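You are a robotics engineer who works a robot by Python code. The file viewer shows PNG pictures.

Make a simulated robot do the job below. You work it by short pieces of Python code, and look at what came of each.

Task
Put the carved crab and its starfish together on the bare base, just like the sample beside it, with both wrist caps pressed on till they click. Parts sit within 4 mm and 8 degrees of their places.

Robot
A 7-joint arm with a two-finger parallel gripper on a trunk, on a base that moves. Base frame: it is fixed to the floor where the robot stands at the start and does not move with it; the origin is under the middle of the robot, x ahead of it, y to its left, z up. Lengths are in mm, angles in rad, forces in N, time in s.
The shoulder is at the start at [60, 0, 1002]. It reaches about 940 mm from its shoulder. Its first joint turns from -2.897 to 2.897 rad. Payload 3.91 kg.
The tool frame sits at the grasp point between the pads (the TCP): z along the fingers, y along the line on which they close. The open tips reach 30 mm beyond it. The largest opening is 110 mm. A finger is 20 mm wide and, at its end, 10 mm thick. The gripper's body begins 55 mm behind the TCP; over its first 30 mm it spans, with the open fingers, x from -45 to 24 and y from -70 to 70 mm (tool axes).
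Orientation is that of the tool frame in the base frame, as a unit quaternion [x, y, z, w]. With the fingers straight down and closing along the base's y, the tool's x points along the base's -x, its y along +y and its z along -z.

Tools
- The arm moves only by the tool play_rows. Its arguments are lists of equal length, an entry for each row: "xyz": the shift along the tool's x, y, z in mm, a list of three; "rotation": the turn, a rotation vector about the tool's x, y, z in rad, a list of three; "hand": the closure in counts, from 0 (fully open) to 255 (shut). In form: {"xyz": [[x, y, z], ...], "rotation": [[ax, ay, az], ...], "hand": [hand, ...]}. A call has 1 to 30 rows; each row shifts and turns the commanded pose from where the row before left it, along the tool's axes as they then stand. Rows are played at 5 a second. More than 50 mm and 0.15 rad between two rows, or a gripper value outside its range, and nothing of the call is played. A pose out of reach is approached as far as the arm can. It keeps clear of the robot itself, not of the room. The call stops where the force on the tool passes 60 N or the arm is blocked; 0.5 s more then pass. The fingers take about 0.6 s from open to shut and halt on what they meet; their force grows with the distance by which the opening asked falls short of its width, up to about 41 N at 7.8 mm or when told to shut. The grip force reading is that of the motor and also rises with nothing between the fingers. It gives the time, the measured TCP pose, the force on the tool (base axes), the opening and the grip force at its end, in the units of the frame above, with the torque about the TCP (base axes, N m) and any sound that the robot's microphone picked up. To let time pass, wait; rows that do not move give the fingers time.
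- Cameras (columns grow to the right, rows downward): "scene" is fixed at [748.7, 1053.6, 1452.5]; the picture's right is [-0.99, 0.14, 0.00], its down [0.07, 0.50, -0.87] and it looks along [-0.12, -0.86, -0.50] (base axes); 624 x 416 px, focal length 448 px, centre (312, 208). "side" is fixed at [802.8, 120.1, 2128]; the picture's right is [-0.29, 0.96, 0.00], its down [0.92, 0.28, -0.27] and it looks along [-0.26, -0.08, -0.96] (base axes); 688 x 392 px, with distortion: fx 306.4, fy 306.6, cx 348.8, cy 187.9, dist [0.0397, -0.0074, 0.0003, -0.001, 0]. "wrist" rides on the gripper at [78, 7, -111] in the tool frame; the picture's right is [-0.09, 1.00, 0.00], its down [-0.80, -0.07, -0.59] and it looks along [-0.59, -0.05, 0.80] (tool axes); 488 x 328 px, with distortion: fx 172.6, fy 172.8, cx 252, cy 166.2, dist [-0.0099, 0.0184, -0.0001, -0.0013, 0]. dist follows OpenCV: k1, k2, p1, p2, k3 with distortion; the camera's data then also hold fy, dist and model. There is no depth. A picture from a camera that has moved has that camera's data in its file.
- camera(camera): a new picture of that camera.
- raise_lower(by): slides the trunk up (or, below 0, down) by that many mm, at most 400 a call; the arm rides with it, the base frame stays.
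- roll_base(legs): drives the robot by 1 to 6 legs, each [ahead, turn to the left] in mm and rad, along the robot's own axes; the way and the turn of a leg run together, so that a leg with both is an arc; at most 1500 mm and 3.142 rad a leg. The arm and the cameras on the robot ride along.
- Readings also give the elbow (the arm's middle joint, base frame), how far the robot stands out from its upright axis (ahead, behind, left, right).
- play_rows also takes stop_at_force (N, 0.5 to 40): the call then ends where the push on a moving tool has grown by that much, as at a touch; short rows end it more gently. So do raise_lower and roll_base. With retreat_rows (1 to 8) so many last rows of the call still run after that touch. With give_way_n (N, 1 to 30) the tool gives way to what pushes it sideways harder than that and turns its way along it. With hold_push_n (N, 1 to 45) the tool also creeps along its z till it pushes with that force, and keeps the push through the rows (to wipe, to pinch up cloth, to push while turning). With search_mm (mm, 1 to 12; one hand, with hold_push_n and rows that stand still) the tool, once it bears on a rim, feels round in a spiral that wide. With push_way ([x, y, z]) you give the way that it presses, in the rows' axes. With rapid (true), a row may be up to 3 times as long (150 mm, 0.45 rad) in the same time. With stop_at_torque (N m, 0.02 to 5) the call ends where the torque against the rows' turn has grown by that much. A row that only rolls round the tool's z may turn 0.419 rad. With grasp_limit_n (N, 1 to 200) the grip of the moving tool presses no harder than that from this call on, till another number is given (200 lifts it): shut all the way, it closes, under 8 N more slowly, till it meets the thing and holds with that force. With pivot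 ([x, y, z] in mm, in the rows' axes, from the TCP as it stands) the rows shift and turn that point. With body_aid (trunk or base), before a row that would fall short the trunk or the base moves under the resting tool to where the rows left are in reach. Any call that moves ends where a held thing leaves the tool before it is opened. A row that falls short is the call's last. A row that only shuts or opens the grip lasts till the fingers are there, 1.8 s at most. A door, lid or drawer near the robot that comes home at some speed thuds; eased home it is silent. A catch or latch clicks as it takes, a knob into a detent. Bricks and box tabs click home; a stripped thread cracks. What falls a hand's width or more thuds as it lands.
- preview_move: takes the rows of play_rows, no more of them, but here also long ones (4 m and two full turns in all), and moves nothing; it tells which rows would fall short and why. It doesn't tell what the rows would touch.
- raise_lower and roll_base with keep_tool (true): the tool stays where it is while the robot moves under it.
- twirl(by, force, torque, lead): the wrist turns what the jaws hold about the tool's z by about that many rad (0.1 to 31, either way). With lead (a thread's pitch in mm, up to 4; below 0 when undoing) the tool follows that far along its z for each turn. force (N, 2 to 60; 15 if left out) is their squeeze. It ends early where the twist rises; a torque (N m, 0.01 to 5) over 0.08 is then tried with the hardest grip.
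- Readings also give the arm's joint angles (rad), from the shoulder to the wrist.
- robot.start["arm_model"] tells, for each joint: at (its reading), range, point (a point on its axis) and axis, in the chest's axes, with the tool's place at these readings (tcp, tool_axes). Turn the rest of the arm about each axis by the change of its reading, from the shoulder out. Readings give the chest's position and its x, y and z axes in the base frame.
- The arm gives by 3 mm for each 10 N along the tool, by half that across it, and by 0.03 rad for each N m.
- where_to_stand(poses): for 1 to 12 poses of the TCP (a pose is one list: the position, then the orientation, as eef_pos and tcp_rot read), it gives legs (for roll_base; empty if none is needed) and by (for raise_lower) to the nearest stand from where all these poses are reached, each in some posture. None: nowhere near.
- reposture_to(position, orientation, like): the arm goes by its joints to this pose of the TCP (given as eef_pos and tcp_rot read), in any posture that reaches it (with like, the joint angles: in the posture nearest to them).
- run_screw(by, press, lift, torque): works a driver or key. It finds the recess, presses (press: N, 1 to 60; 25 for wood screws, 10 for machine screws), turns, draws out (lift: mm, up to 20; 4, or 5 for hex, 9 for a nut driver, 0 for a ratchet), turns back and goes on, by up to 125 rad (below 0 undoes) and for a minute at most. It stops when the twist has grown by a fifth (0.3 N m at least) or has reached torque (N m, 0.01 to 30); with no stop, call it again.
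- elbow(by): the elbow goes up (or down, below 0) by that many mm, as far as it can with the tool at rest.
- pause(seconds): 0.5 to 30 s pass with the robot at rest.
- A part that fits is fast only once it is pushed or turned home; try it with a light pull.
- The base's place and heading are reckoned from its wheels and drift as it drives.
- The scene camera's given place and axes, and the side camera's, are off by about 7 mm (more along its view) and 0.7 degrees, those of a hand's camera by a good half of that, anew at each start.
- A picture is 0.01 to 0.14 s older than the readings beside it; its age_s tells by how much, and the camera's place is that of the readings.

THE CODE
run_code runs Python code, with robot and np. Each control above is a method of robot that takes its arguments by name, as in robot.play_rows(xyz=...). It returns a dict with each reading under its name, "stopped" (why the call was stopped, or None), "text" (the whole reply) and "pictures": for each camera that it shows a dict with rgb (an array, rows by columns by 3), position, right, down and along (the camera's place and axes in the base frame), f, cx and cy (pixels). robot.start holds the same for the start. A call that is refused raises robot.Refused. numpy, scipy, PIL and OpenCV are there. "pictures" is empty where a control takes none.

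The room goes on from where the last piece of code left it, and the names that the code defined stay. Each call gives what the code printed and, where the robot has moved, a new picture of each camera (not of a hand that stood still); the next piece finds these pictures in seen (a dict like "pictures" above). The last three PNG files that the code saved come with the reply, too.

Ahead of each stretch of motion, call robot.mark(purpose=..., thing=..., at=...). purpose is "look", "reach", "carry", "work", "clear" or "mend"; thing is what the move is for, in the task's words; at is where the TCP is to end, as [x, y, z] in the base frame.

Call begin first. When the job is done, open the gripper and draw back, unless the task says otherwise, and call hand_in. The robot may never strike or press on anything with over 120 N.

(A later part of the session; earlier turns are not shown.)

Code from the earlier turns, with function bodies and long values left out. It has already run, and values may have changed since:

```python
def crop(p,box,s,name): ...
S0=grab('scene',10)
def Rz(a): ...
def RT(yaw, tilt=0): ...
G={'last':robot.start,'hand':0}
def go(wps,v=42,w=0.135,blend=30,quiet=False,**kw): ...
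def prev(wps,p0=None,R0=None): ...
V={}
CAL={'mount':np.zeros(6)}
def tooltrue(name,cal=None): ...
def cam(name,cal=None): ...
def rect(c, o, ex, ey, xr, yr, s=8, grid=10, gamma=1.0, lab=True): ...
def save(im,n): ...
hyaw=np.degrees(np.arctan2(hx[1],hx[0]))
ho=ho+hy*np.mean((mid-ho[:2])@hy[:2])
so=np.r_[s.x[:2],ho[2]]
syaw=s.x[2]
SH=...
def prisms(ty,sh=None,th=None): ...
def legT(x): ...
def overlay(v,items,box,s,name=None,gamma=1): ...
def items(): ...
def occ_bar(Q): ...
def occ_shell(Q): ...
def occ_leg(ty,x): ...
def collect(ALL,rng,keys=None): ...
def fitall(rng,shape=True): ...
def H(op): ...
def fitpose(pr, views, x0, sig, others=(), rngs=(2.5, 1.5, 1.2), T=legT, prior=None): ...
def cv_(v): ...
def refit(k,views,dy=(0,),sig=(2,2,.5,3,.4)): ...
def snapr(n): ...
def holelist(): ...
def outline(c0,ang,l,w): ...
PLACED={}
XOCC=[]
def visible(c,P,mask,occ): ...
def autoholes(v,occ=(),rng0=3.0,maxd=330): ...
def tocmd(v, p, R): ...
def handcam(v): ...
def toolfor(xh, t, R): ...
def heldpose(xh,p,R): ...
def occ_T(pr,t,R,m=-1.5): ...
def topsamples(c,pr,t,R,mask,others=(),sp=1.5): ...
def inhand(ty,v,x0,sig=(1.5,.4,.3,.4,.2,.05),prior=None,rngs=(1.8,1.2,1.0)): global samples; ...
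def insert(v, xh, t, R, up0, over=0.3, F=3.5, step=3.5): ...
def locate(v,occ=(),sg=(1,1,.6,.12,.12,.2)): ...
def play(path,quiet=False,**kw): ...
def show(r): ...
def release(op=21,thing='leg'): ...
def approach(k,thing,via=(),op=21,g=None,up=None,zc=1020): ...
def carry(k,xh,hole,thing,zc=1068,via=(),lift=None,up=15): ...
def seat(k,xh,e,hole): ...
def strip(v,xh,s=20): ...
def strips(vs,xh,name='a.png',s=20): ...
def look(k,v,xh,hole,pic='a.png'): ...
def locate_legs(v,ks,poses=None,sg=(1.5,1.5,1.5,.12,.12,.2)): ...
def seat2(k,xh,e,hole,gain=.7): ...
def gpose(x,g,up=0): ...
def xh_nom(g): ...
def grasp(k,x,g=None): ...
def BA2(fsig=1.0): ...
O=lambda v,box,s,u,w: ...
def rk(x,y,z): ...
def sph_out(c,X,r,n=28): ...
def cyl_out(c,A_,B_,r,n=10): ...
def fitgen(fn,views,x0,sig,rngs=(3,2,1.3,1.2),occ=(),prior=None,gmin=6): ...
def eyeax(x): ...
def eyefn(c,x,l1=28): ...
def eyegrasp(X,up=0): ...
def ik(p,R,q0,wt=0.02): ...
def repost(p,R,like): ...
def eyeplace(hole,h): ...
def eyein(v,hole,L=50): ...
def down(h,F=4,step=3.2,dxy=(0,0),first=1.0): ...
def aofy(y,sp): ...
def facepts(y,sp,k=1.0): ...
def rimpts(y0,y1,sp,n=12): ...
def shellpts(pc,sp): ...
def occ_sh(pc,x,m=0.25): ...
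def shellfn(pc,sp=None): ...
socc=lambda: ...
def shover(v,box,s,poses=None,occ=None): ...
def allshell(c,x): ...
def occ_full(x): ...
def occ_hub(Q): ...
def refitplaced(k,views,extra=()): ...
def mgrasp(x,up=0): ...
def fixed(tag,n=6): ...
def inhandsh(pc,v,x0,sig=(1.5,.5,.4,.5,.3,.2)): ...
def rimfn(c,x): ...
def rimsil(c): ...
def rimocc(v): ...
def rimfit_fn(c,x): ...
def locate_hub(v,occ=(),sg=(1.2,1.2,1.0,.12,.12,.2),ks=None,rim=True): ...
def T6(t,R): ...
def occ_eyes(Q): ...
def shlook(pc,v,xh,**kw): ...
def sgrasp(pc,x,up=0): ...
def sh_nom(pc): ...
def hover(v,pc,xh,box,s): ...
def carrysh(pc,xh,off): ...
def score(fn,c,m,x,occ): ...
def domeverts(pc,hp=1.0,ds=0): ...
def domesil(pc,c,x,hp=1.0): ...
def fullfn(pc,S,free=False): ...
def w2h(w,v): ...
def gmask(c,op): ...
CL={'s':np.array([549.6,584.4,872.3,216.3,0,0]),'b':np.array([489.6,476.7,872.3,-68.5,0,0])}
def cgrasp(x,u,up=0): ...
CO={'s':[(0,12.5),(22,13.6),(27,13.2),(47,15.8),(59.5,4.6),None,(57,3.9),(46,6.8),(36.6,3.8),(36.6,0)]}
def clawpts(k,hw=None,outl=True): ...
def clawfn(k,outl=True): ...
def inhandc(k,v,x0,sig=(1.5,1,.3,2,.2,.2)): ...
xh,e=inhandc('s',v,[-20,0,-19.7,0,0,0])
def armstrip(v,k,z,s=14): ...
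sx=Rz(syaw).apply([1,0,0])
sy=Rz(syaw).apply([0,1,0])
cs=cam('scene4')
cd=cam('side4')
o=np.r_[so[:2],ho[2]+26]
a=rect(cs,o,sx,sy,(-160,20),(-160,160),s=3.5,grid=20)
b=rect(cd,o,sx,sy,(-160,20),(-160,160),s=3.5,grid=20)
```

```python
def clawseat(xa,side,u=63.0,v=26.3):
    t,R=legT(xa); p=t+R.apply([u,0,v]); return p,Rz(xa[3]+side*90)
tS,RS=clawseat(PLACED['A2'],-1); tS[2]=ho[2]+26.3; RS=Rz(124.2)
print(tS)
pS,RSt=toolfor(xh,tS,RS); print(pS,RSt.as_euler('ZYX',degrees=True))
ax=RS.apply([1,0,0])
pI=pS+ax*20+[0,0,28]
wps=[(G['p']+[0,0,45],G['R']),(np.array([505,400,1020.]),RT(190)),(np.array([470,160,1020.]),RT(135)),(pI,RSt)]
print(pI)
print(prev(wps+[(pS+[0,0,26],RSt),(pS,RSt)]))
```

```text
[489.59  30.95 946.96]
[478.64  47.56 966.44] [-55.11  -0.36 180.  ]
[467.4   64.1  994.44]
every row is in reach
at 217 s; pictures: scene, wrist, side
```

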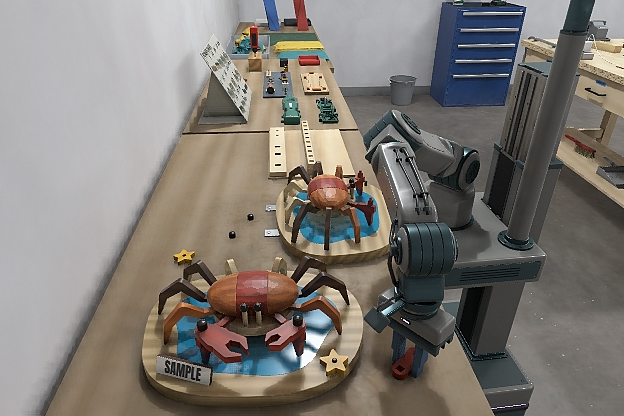

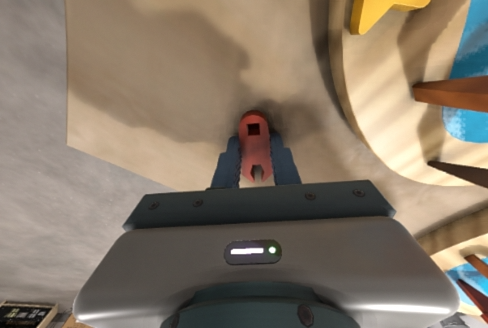

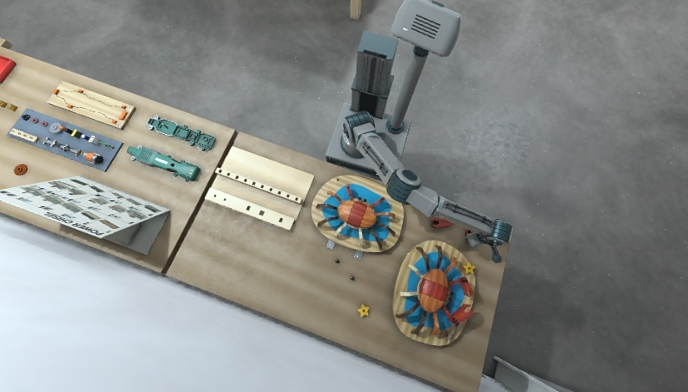

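```python
robot.mark(purpose='carry',thing='small claw',at=pS.tolist())
wps=[(G['p']+[0,0,60],G['R']),(np.array([505,400,1020.]),RT(190)),(np.array([470,150,1020.]),RT(133)),(pI,RSt)]
r=go(wps,v=[30,44,44,30],blend=[35,80,50])
snapr('is')
xh2,e=inhandc('s','is',xh); print(xh2,e)
locate_hub('is')
crop(V['is'],(150,40,370,220),5,'a.png')
```

```text
t 221.7 pos [466.6  65.9 994. ] err [-0.8   1.8  -0.44] rerr [-0.16  0.31 -0.07] F [1.5, 0.7, -0.5] T [0.02, 0.02, 0.01] open 26.5 gf 40.9 stop None
[-20.02   0.59 -19.3   -1.04   0.62   0.01] 0.21358633662210544
is [ 1.57 -0.42 -0.93  0.01  0.09  0.19] 734 true-cmd [ 1.54  0.56 -0.95]
at 222 s; pictures: scene, wrist, side, a.png
```

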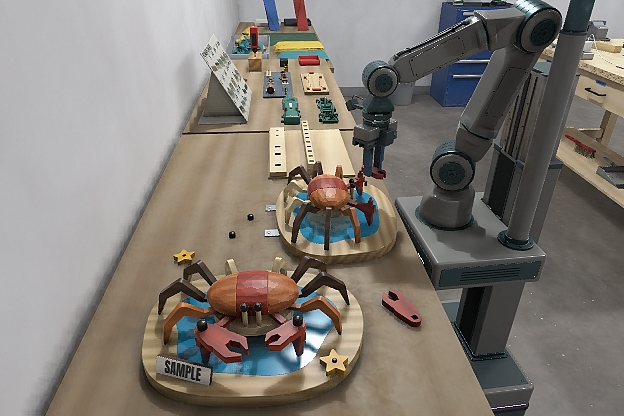

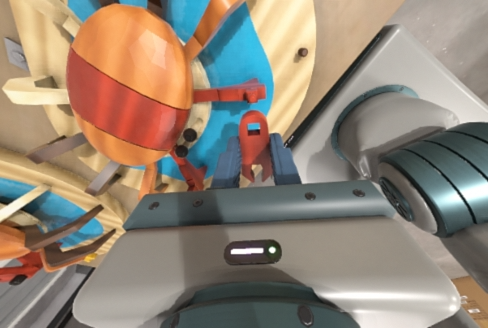

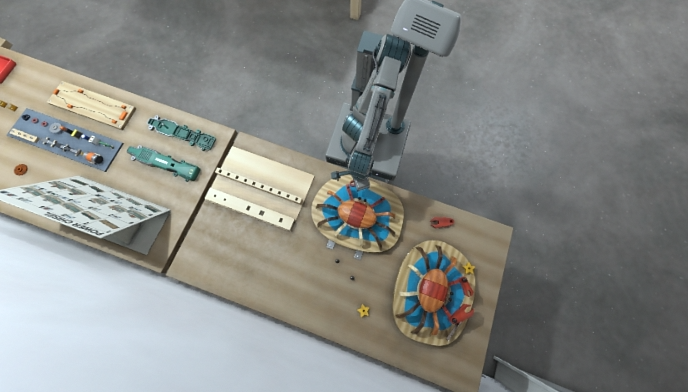

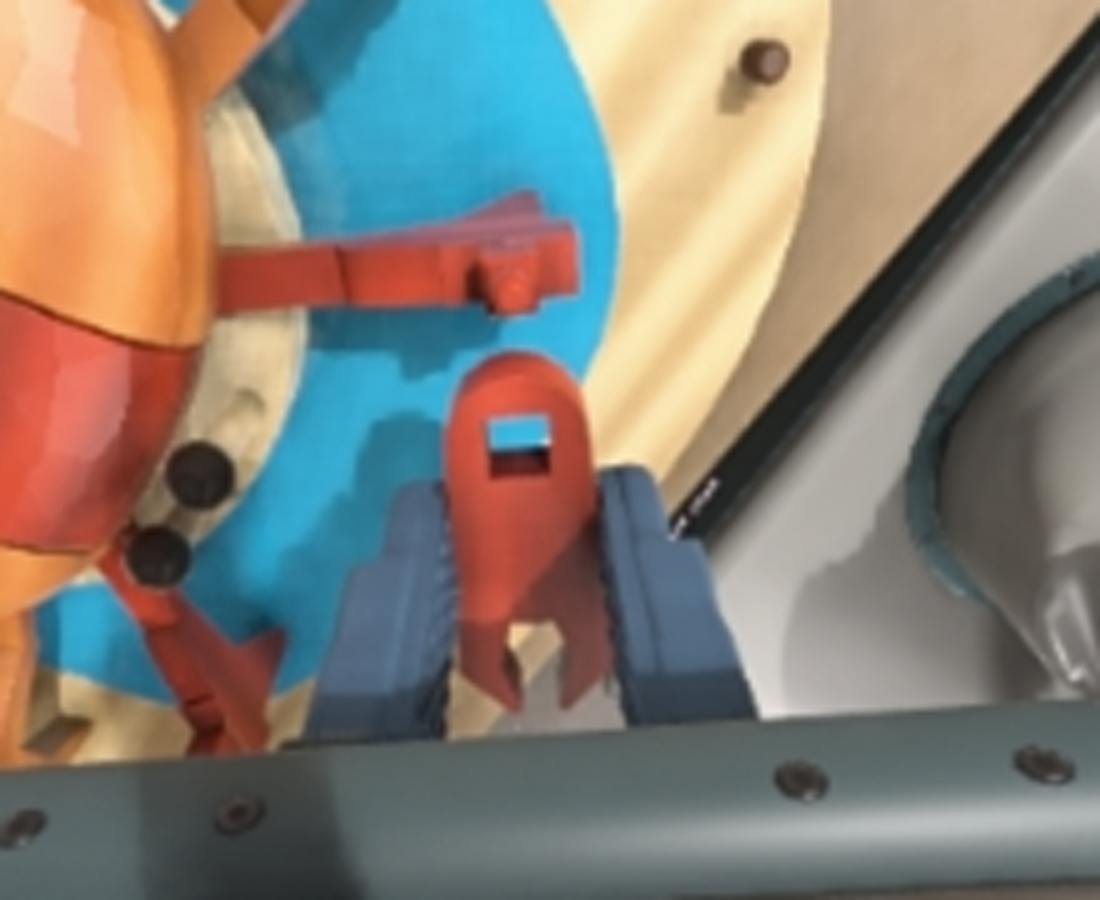

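```python
xa,sc=refitplaced('A2',['is'],extra=XOCC); print(xa,sc)
xb,sc=refitplaced('A2',['is','kR','jR'],extra=XOCC); print(xb,sc)
box=(215,70,280,145)
def postpts(xa,u=63.0):
    t,R=legT(xa); L=[]
    P,T=outline(np.array([u,0,27.]),0,9.6,9.6); L.append(P)
    P,T=outline(np.array([u,0,14.]),0,9.6,9.6); L.append(P)
    P,T=outline(np.array([u,0,35.]),0,6.5,0); L.append(P)
    return R.apply(np.vstack(L))+t
t2,R2=heldpose(xh2,*tooltrue('is'))
a=overlay('is',[],box,12)
b=overlay('is',[(prisms('A'),*legT(xa)),postpts(xa)[-20:],clawfn('s')(None,T6(t2,R2))[0]],box,12)
save(np.hstack([a,b]),'a.png')
print(SH['A'])
```

```text
[542.42  66.39 922.   214.22   2.01  -0.71] 0.6747829102007921
[542.17  66.81 921.6  214.58   1.97  -0.65] 0.6777339494432358
[[ -5.5    0.  ]
 [ -5.5    8.  ]
 [ 28.78   8.  ]
 [ 30.85  10.48]
 [ 50.19  12.61]
 [ 50.34  14.66]
 [ 75.94  13.42]
 [ 74.85  -2.15]
 [ 69.93  -1.82]
 [ 67.55 -38.05]
 [ 63.66 -40.89]
 [ 49.74  -8.07]
 [ 27.98  -0.24]]
at 222 s; pictures: a.png
```

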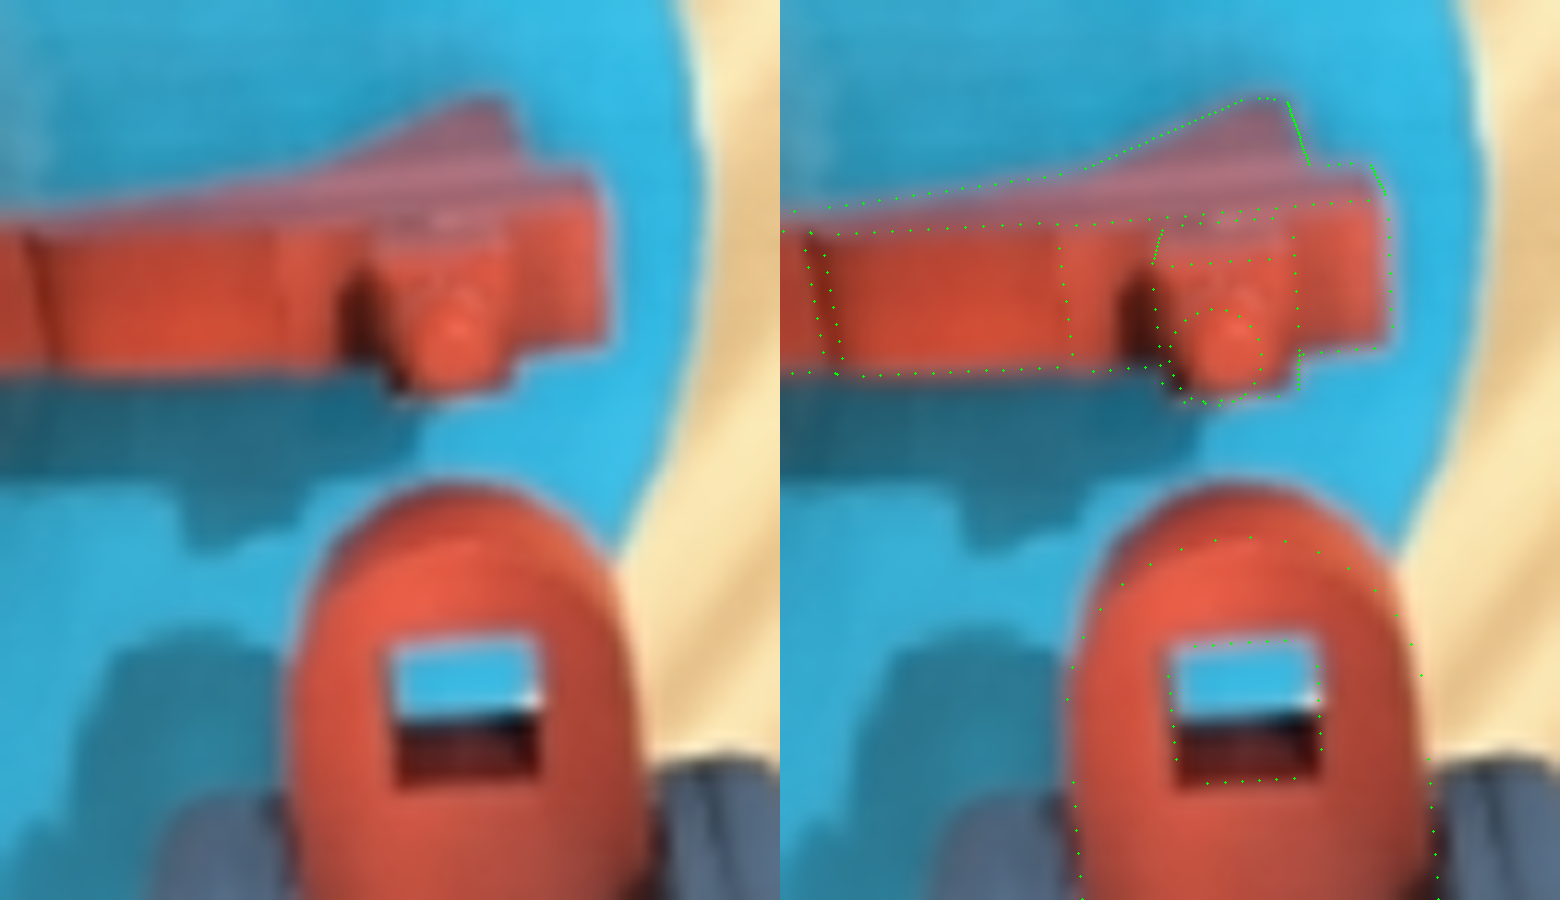

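```python
xh=xh2
ta,Ra=legT(xa); pc=ta+Ra.apply([63.4,0,25]); tb_,Rb=legT(xb); print(pc,tb_+Rb.apply([63.4,0,25]), 'pad z',(ta+Ra.apply([63.4,0,14]))[2])
tS=np.r_[pc[:2],ho[2]+26.8]; RS=Rz(124.3)
cp,cR=tocmd('is',*toolfor(xh,tS+[0,0,26.5],RS)); print(cp,G['p'])
r=go([(cp,cR)],v=12)
snapr('js'); CAL['js']=CAL['is'].copy(); locate_hub('js')
xh3,e=inhandc('s','js',xh); print(xh3,e)
xa2,sc=refitplaced('A2',['js'],extra=XOCC); print(xa2,sc)
t2,R2=heldpose(xh,*tooltrue('js')); print(t2-tS,T6(t2,R2))
box=(220,90,290,160)
a=overlay('js',[],box,11)
b=overlay('js',[(prisms('A'),*legT(xa)),clawfn('s')(None,T6(t2,R2))[0]],box,11)
save(np.hstack([a,b]),'a.png')
```

```text
[490.92  31.   949.21] [490.87  31.1  948.76] pad z 938.2127038286204
[478.17  47.28 994.  ] [467.4   64.1  994.44]
t 222.9 pos [479.8  46.5 992.7] err [ 1.63 -0.78 -1.3 ] rerr [-0.13 -0.13  0.12] F [0.6, -0.4, 0.7] T [-0.02, 0.0, 0.02] open 26.5 gf 41.5 stop None
js [0.84 0.03 0.56 0.   0.4  0.15] 764 true-cmd [ 2.33 -0.91 -0.06]
[-19.9    0.57 -19.25  -0.91   0.68   0.02] 0.13826415019498342
[541.96  65.5  922.02 214.33   2.46  -1.21] 0.6026793642431596
[ 0.87 -1.44 27.4 ] [491.8   29.56 974.87 124.45  -0.05  -0.1 ]
at 223 s; pictures: scene, wrist, side, a.png
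```

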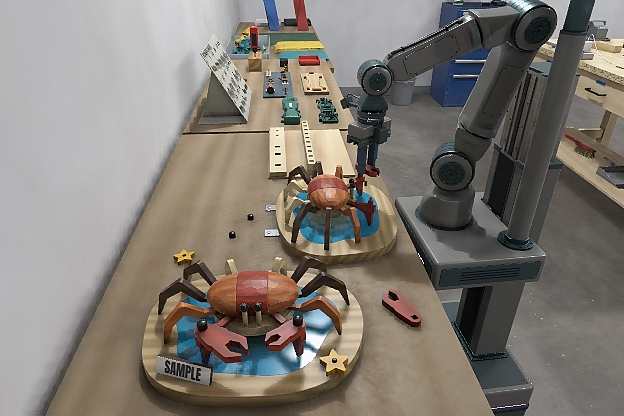

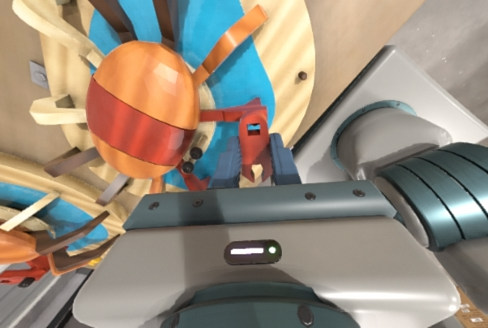

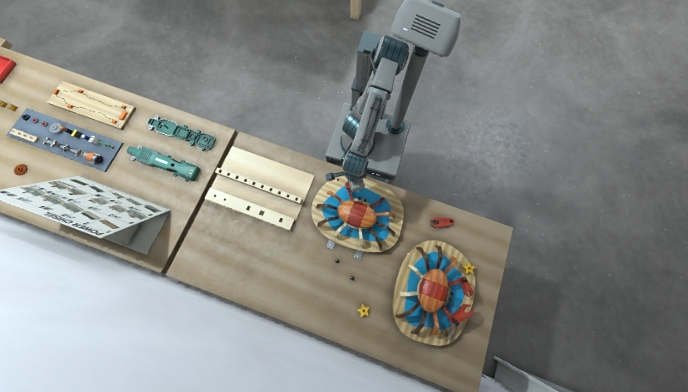

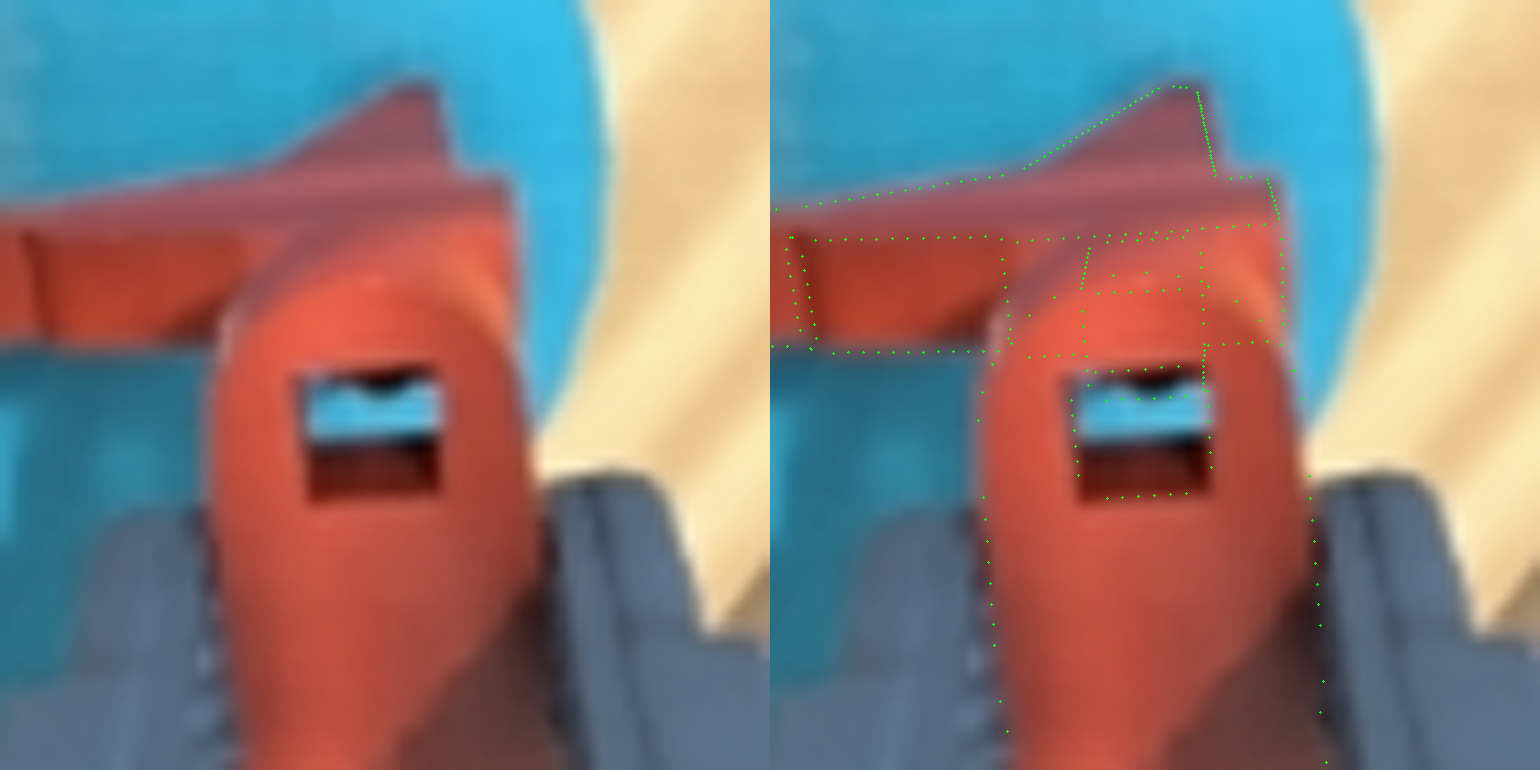

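```python
def occ_claw(t,R,L=62,W=16):
    def f(Q):
        q=(Q-t)@R.as_matrix()
        return (q[...,0]>-14)&(q[...,0]<L)&(abs(q[...,1])<W)&(q[...,2]<1)&(q[...,2]>-13.5)
    return f
def armfit(k,v,x0,occ=(),sig=(1,1,.15,1,.1,.1)):
    oth=[occ_leg(j[0],y) for j,y in PLACED.items() if j!=k]+[occ_hub]+XOCC+list(occ)
    return fitpose(prisms('A'),[cv_(v)],x0,sig,oth,rngs=(2,1.3,1.2))
xa3,sc=armfit('A2','js',xa,[occ_claw(t2,R2)]); print(xa3,sc)
t3,R3=legT(xa3); pc3=t3+R3.apply([63.4,0,25]); print(pc3, 'claw hole',t2, 'off',t2-pc3)
xa1,sc=armfit('A2','is',xa); t3,R3=legT(xa1); print(xa1,t3+R3.apply([63.4,0,25]))
print(V['js']['np']-V['is']['np'], tooltrue('js')[0]-tooltrue('is')[0], V['js']['cp']-V['is']['cp'])
```

```text
[542.01  65.31 922.01 213.87   2.02  -0.71] 0.7903128915749742
[490.31  30.23 949.23] claw hole [491.8   29.56 974.87] off [ 1.49 -0.67 25.64]
[542.45  66.43 921.99 214.24   2.02  -0.71] [490.98  31.02 949.21]
[ 12.3  -18.74  -1.04] [ 11.57 -18.3    0.45] [ 10.78 -16.82  -0.44]
at 223 s; pictures: none, as the robot has not moved
```

```python
r=down(29.0,F=4,step=3.0,dxy=(-1.0,0.8),first=1.5)
snapr('ks'); CAL['ks']=CAL['js'].copy(); locate_hub('ks')
xh3,e=inhandc('s','ks',xh); print(xh3,e)
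t2,R2=heldpose(xh3,*tooltrue('ks')); print(t2-tS,T6(t2,R2),G['p'])
box=(210,90,300,180)
a=overlay('ks',[],box,9)
b=overlay('ks',[(prisms('A'),*legT(xa)),clawfn('s')(None,T6(t2,R2))[0]],box,9)
save(np.hstack([a,b]),'a.png')
```

```text
t 225.7 pos [477.9  48.5 967.5] err [ 0.73  0.42 -0.  ] rerr [-0.28 -0.18  0.12] F [-1.0, 1.2, 1.1] T [-0.01, -0.05, 0.02] open 26.5 gf 40.9 stop stopped in row 11: the force on the tool changed by as much as was asked; the commanded po
ks [ 0.61 -0.5   0.56  0.28  0.32  0.15] 607 true-cmd [ 1.77 -0.03  0.72]
[-20.17   0.05 -19.28  -0.22   0.79   0.  ] 0.33266982808756934
[-0.11  0.48  1.7 ] [490.81  31.47 949.16 125.26   0.16  -0.3 ] [477.17  48.08 967.5 ]
at 226 s; pictures: scene, wrist, side, a.png
```

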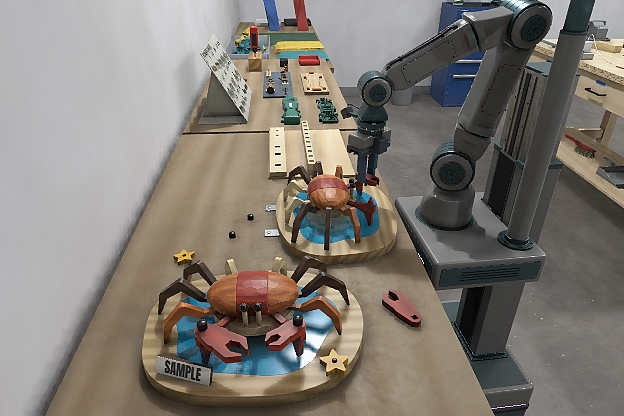

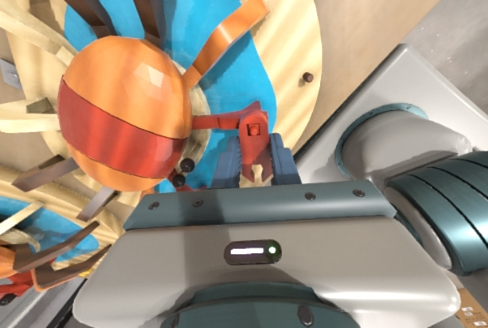

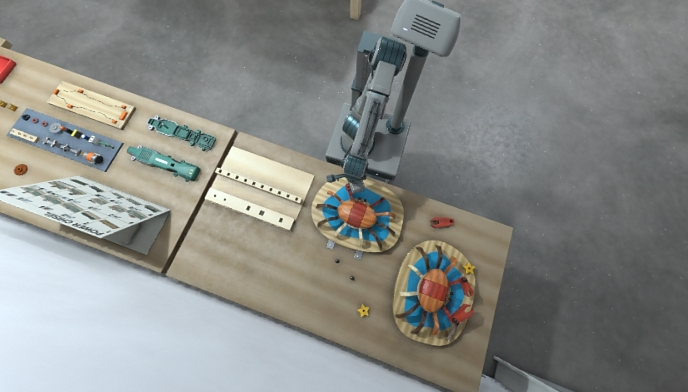

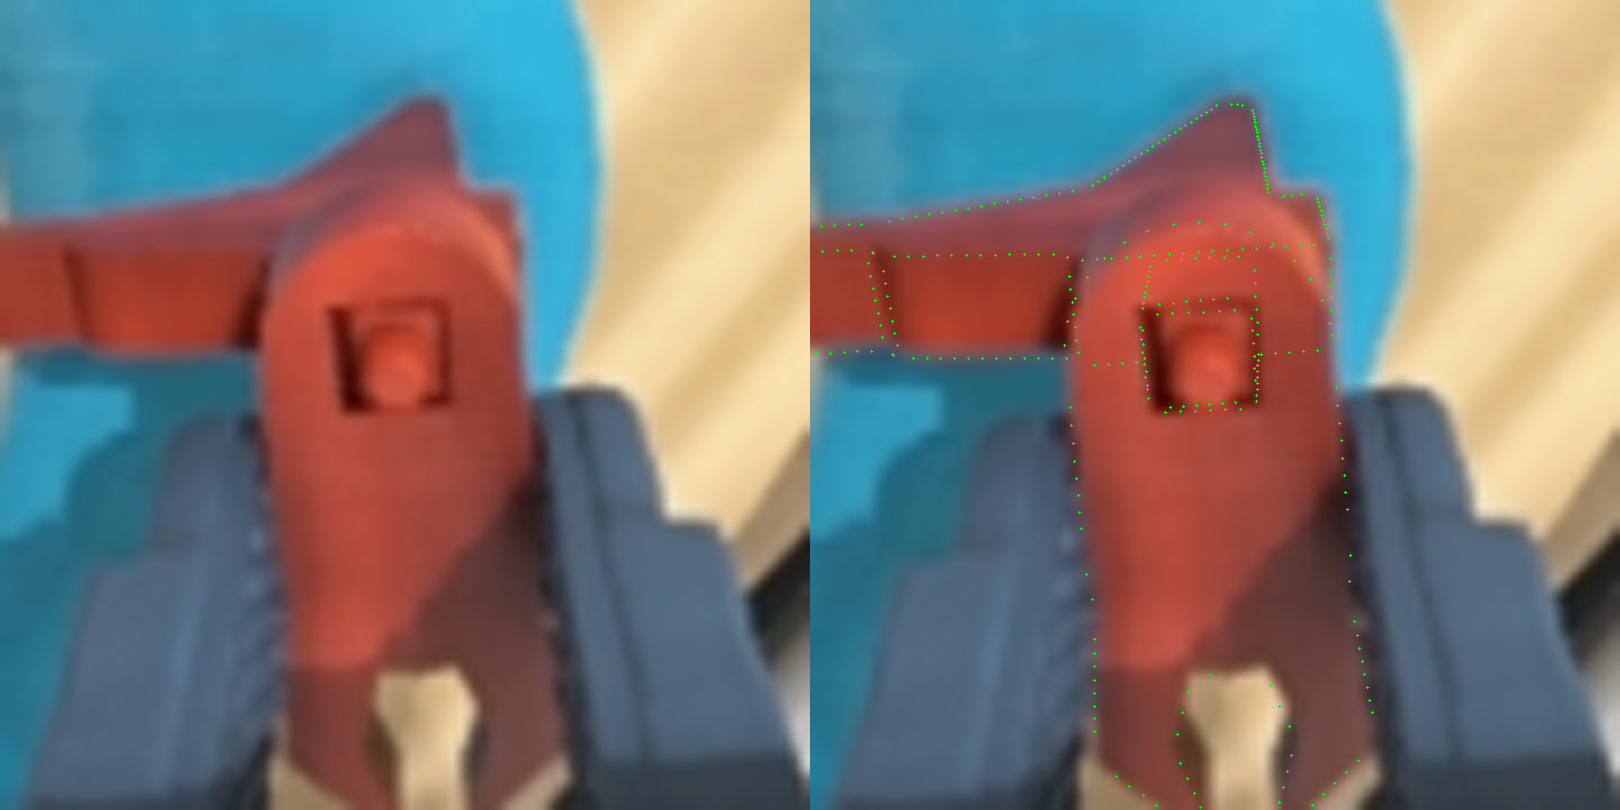

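```python
t,R=legT(CL['b']); ex=R.apply([1,0,0]); ey=R.apply([0,1,0])
ims=[rect(cam(v),t,ex,ey,(-25,100),(-35,35),s=6,grid=10) for v in ['scene4','side4']]
a,b=fixed('5')
ims+=[rect(cam(v),t,ex,ey,(-25,100),(-35,35),s=6,grid=10) for v in [a,b]]
save(np.vstack([np.hstack(ims[:2]),np.hstack(ims[2:])]),'a.png')
gp,gR=cgrasp(CL['b'],36)
tB,RB=clawseat(PLACED['A1'],1,63.4); print(tB,RB.as_euler('ZYX',degrees=True))
xhb=np.array([-36,0,-19.6,0,0,0.]); pB,RBt=toolfor(xhb,tB,RB)
wps=[(G['p']+[0,0,55],G['R']),(np.array([490,200,1030.]),RT(60)),(np.array([500,380,1000.]),RT(-30)),(gp+[0,0,45],gR),(gp,gR),(gp+[0,0,60],gR),(np.array([485,280,1020.]),RT(-100)),(pB+[0,0,28]+RB.apply([20,0,0]),RBt),(pB,RBt)]
print(prev(wps)); print(G['last']['joints'] if 'joints' in G['last'] else G['last'].keys())
```

```text
[499.86 175.28 948.82] [-131.74    0.      0.  ]
every row is in reach
dict_keys(['stopped', 'text', 'clock', 'eef_pos', 'tcp_rot', 'ft_force', 'ft_torque', 'opening', 'gripper_force', 'joint angles', 'elbow', "joints allow a turn about the tool's z of", 'trunk travel left (down, up)', 'robot x, y, heading', 'stands out', 'chest position', 'chest axes', 'stopped in row 11', 'pictures'])
at 226 s; pictures: scene, wrist, side, a.png
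```

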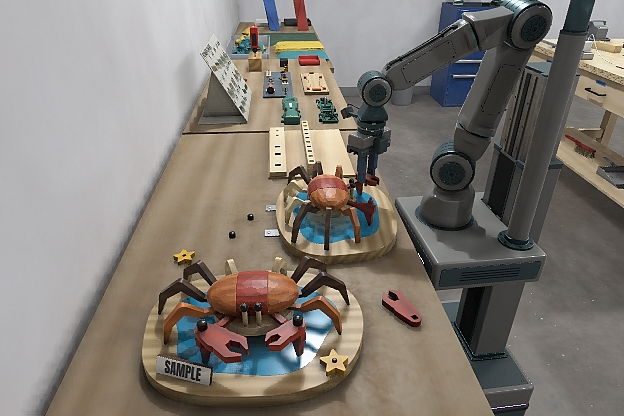

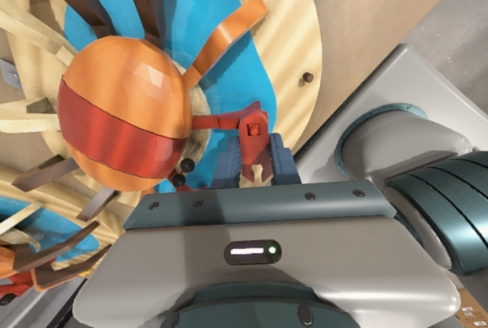

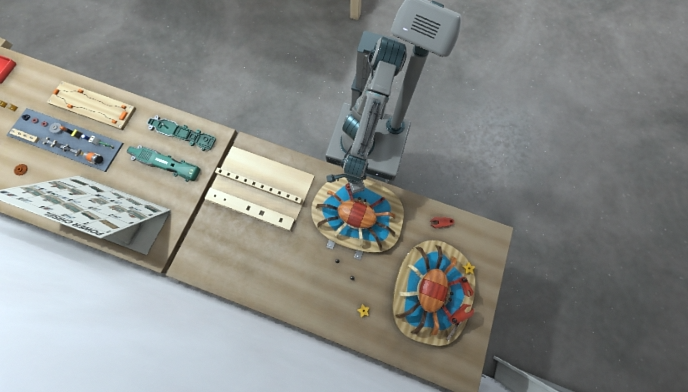

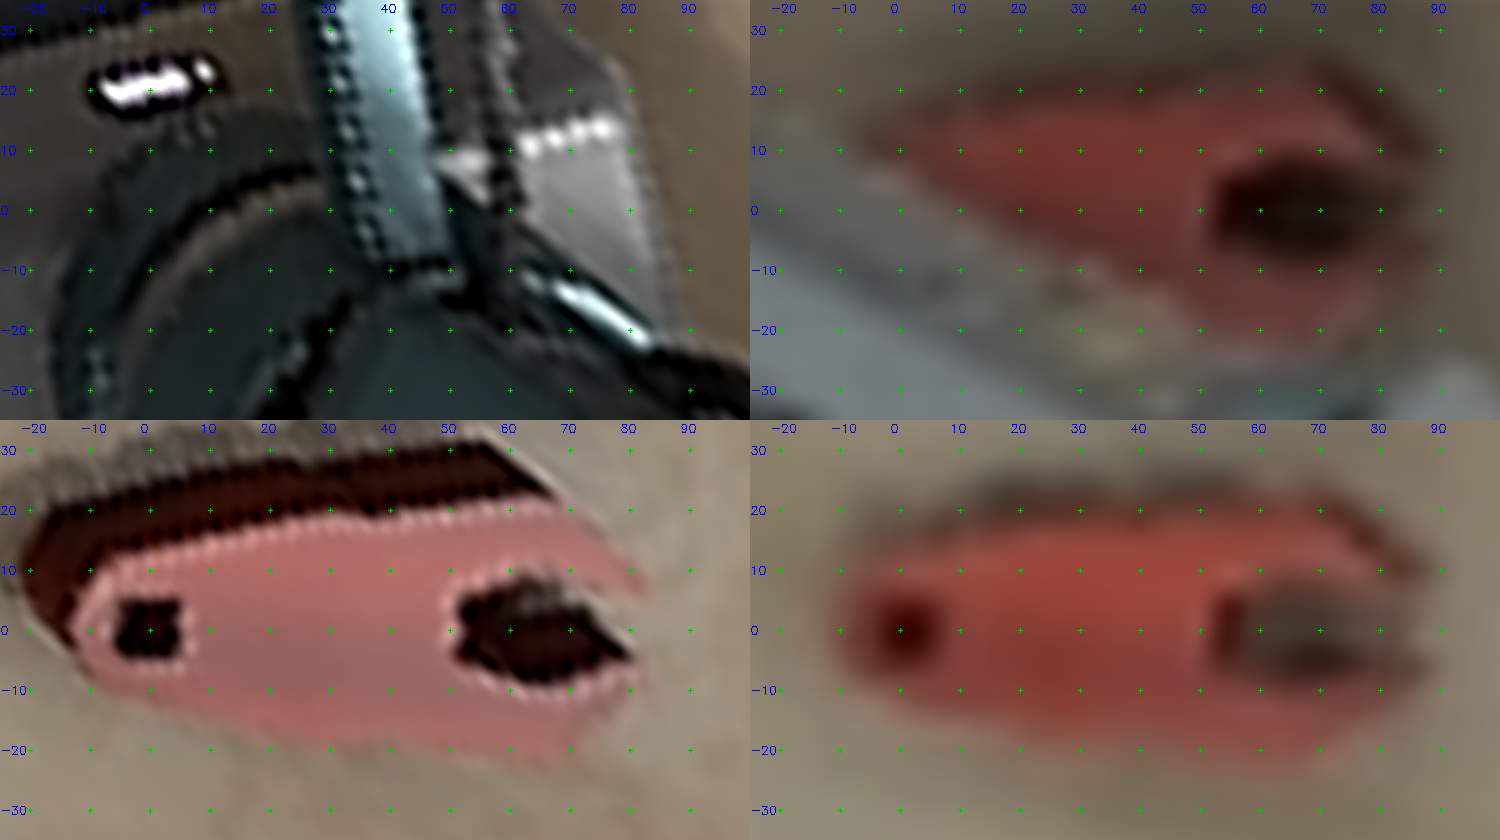

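```python
CO['b']=[(0,12.5),(31,19.3),(38.4,18.7),(67,22.4),(84.5,6.5),None,(81,5.5),(65.3,9.6),(52,5.4),(52,0)]
CLP={'s':T6(t2,R2)}
release(38,'small claw')
gp,gR=cgrasp(CL['b'],35)
go([(G['p']+[0,0,30],G['R'],H(38))],v=20,quiet=True) if False else None
robot.mark(purpose='reach',thing='big claw',at=gp.tolist())
wps=[(G['p']+[0,0,55],G['R'],H(38)),(np.array([490,200,1030.]),RT(60),H(50)),(np.array([500,380,1000.]),RT(-30),H(56)),(gp+[0,0,38],gR,H(56))]
r=go(wps,v=[28,44,44,30],w=0.145,blend=[22,80,60])
snapr('gb')
xb,e=fitgen(clawfn('b'),[cv_('gb')],CL['b'],(3,3,.3,3,.1,.1),rngs=(3,2,1.2,1),gmin=3); print(xb,e)
box=(190,60,320,200)
save(overlay('gb',[clawfn('b')(None,xb)[0]],box,7),'a.png')
```

```text
t 232.2 pos [503.8 443.9 931.1] err [ 1.37 -0.24  1.1 ] rerr [-0.06 -0.09 -0.4 ] F [0.2, 0.1, 0.7] T [0.01, 0.01, -0.05] open 54.6 gf 0.0 stop None
[489.16 477.31 872.37 -68.98   0.01   0.  ] 0.1682623622762251
at 232 s; pictures: scene, wrist, side, a.png
```

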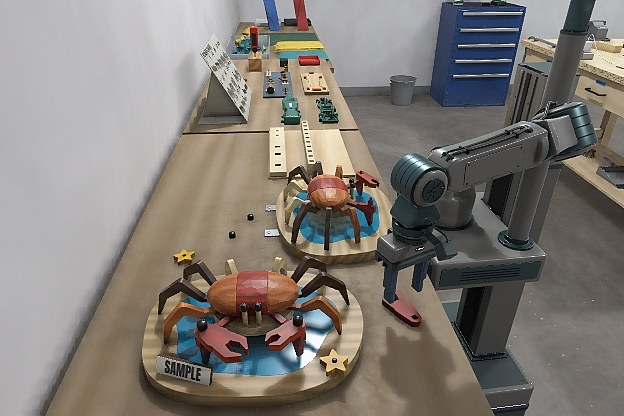

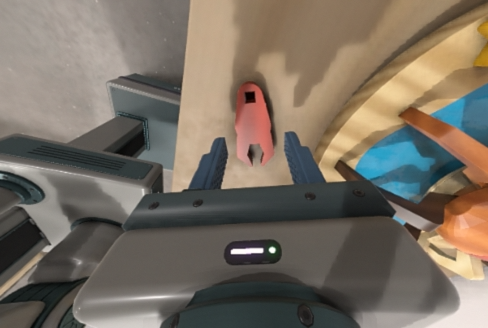

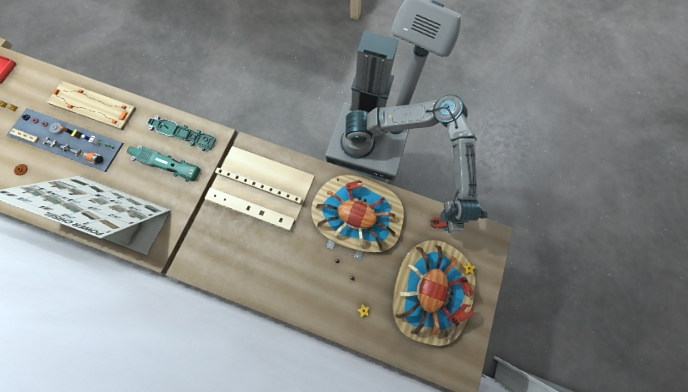

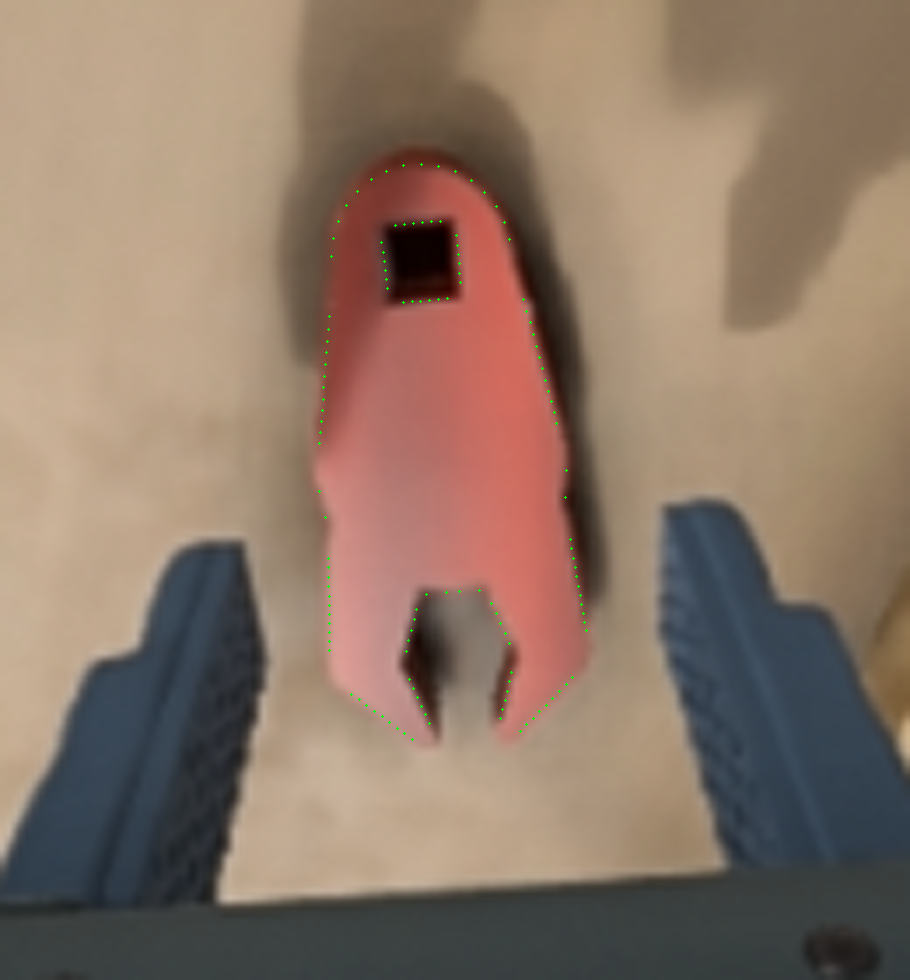

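```python
CL['b']=xb
gp,gR=cgrasp(xb,35); cp,cR=tocmd('gb',gp,gR); cp=0.7*cp+0.3*gp; cp[2]=gp[2]+0.2
print(cp,gp)
r=go([(cp,cR,H(50))],v=16,quiet=True)
r=play([(G['p'],G['R'],255)])
snapr('hb')
xh,e=inhandc('b','hb',np.array([-35,0,-19.6,0,0,0.])); print(xh,e)
box=(190,60,320,200)
save(overlay(handcam('hb'),[clawfn('b')(None,xh)[0]],box,7),'a.png')
```

```text
[501.02 444.59 892.27] [501.72 444.64 892.07]
t 234.3 pos [501.8 444.2 891.9] err [ 0.78 -0.39 -0.37] rerr [ 0.04 -0.2  -0.17] F [-0.2, -0.4, 0.3] T [0.03, 0.0, -0.01] open 38.3 gf 41.1 stop None
    ['mean force: [-0.03, 0.26, 0.25]']
[-35.66   0.1  -19.41   0.22   0.     0.01] 0.1612473978245246
at 234 s; pictures: scene, wrist, side, a.png
```

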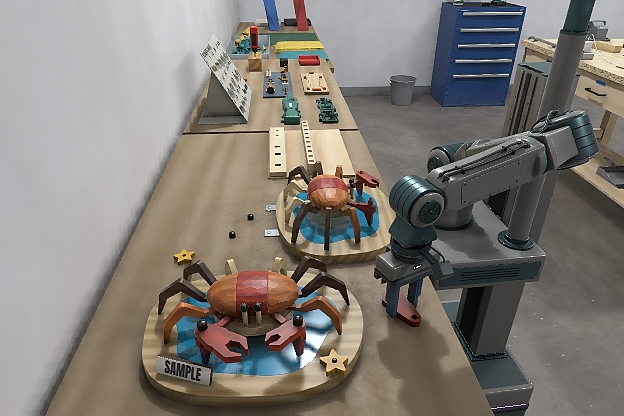

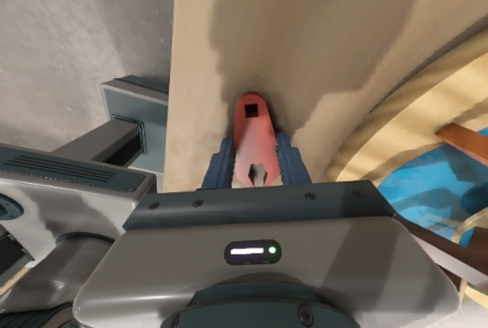

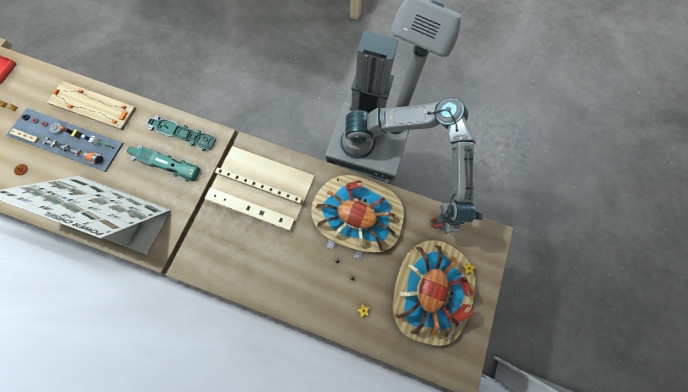

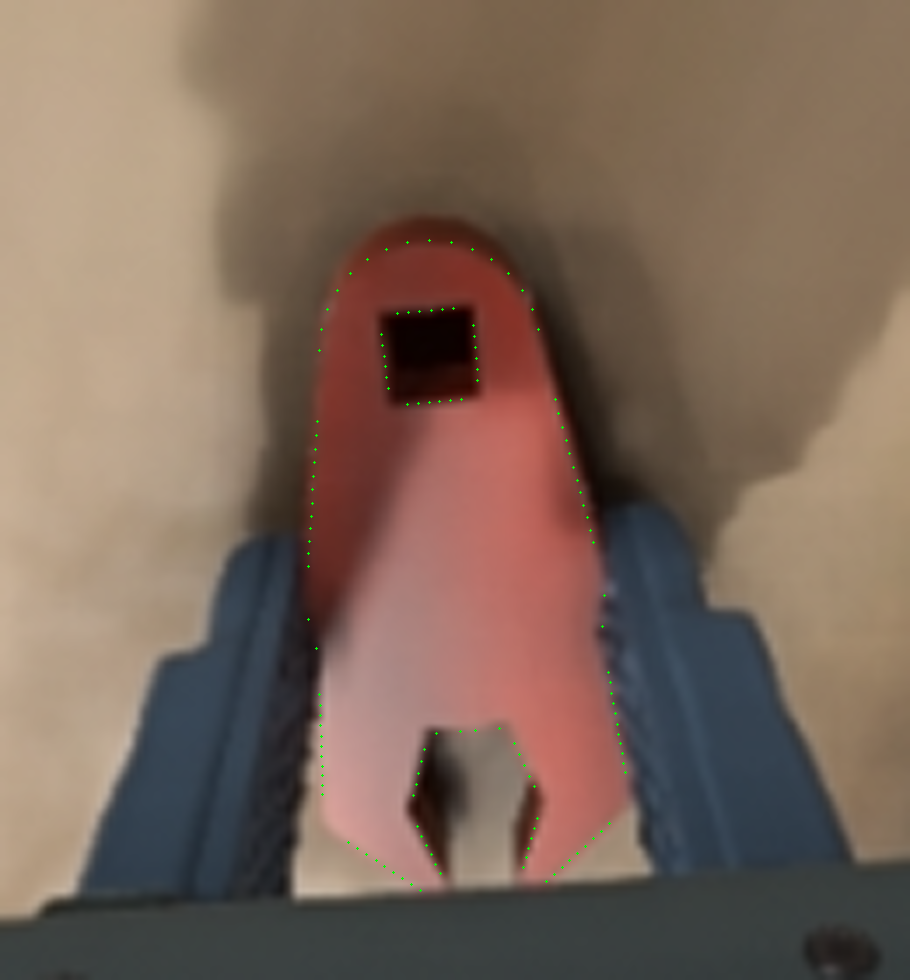

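```python
tB,RB=clawseat(PLACED['A1'],1,63.4); tB[2]=ho[2]+27.5
pB,RBt=toolfor(xh,tB,RB); pI=pB+[0,0,27.5]+RB.apply([19,0,0]); print(pB,pI)
robot.mark(purpose='carry',thing='big claw',at=pB.tolist())
wps=[(G['p']+[0,0,65],G['R']),(np.array([482,290,1018.]),RT(-103)),(pI+[6,30,14],RT(-128)),(pI,RBt)]
print(prev(wps))
r=go(wps,v=[30,44,40,20],blend=[40,60,14])
snapr('ib')
xh2,e=inhandc('b','ib',xh); print(xh2,e)
XOCC.append(occ_claw(*legT(CLP['s'])))
locate_hub('ib')
xa,sc=refitplaced('A1',['ib'],extra=XOCC); print(xa,sc,PLACED['A1'])
box=(215,50,285,130)
t2,R2=heldpose(xh2,*tooltrue('ib'))
a=overlay('ib',[],box,11)
b=overlay('ib',[(prisms('A'),*legT(xa)),postpts(xa,63.4)[-20:],clawfn('b')(None,T6(t2,R2))[0]],box,11)
save(np.hstack([a,b]),'a.png'); print(G['last']['joint angles'])
```

```text
[475.95 148.84 967.57] [463.3  134.66 995.07]
every row is in reach
t 237.7 pos [464.4 135.3 994.9] err [ 1.1   0.64 -0.17] rerr [ 0.04 -0.11 -0.13] F [0.4, -0.7, 1.0] T [0.03, 0.0, 0.02] open 38.3 gf 40.7 stop None
[-36.07   0.43 -18.93  -0.17   0.31   0.03] 0.2812395543474745
ib [ 0.42 -0.52  0.49  0.    0.01  0.01] 515 true-cmd [1.64 0.12 0.93]
[546.3  133.15 920.3  137.88   1.94   0.57] 0.6383630060199659 [546.38 133.66 920.27 138.26   2.05   0.2 ]
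[1.182, -0.918, 0.979, 2.271, 0.723, 1.517, 1.81]
at 238 s; pictures: scene, wrist, side, a.png
```

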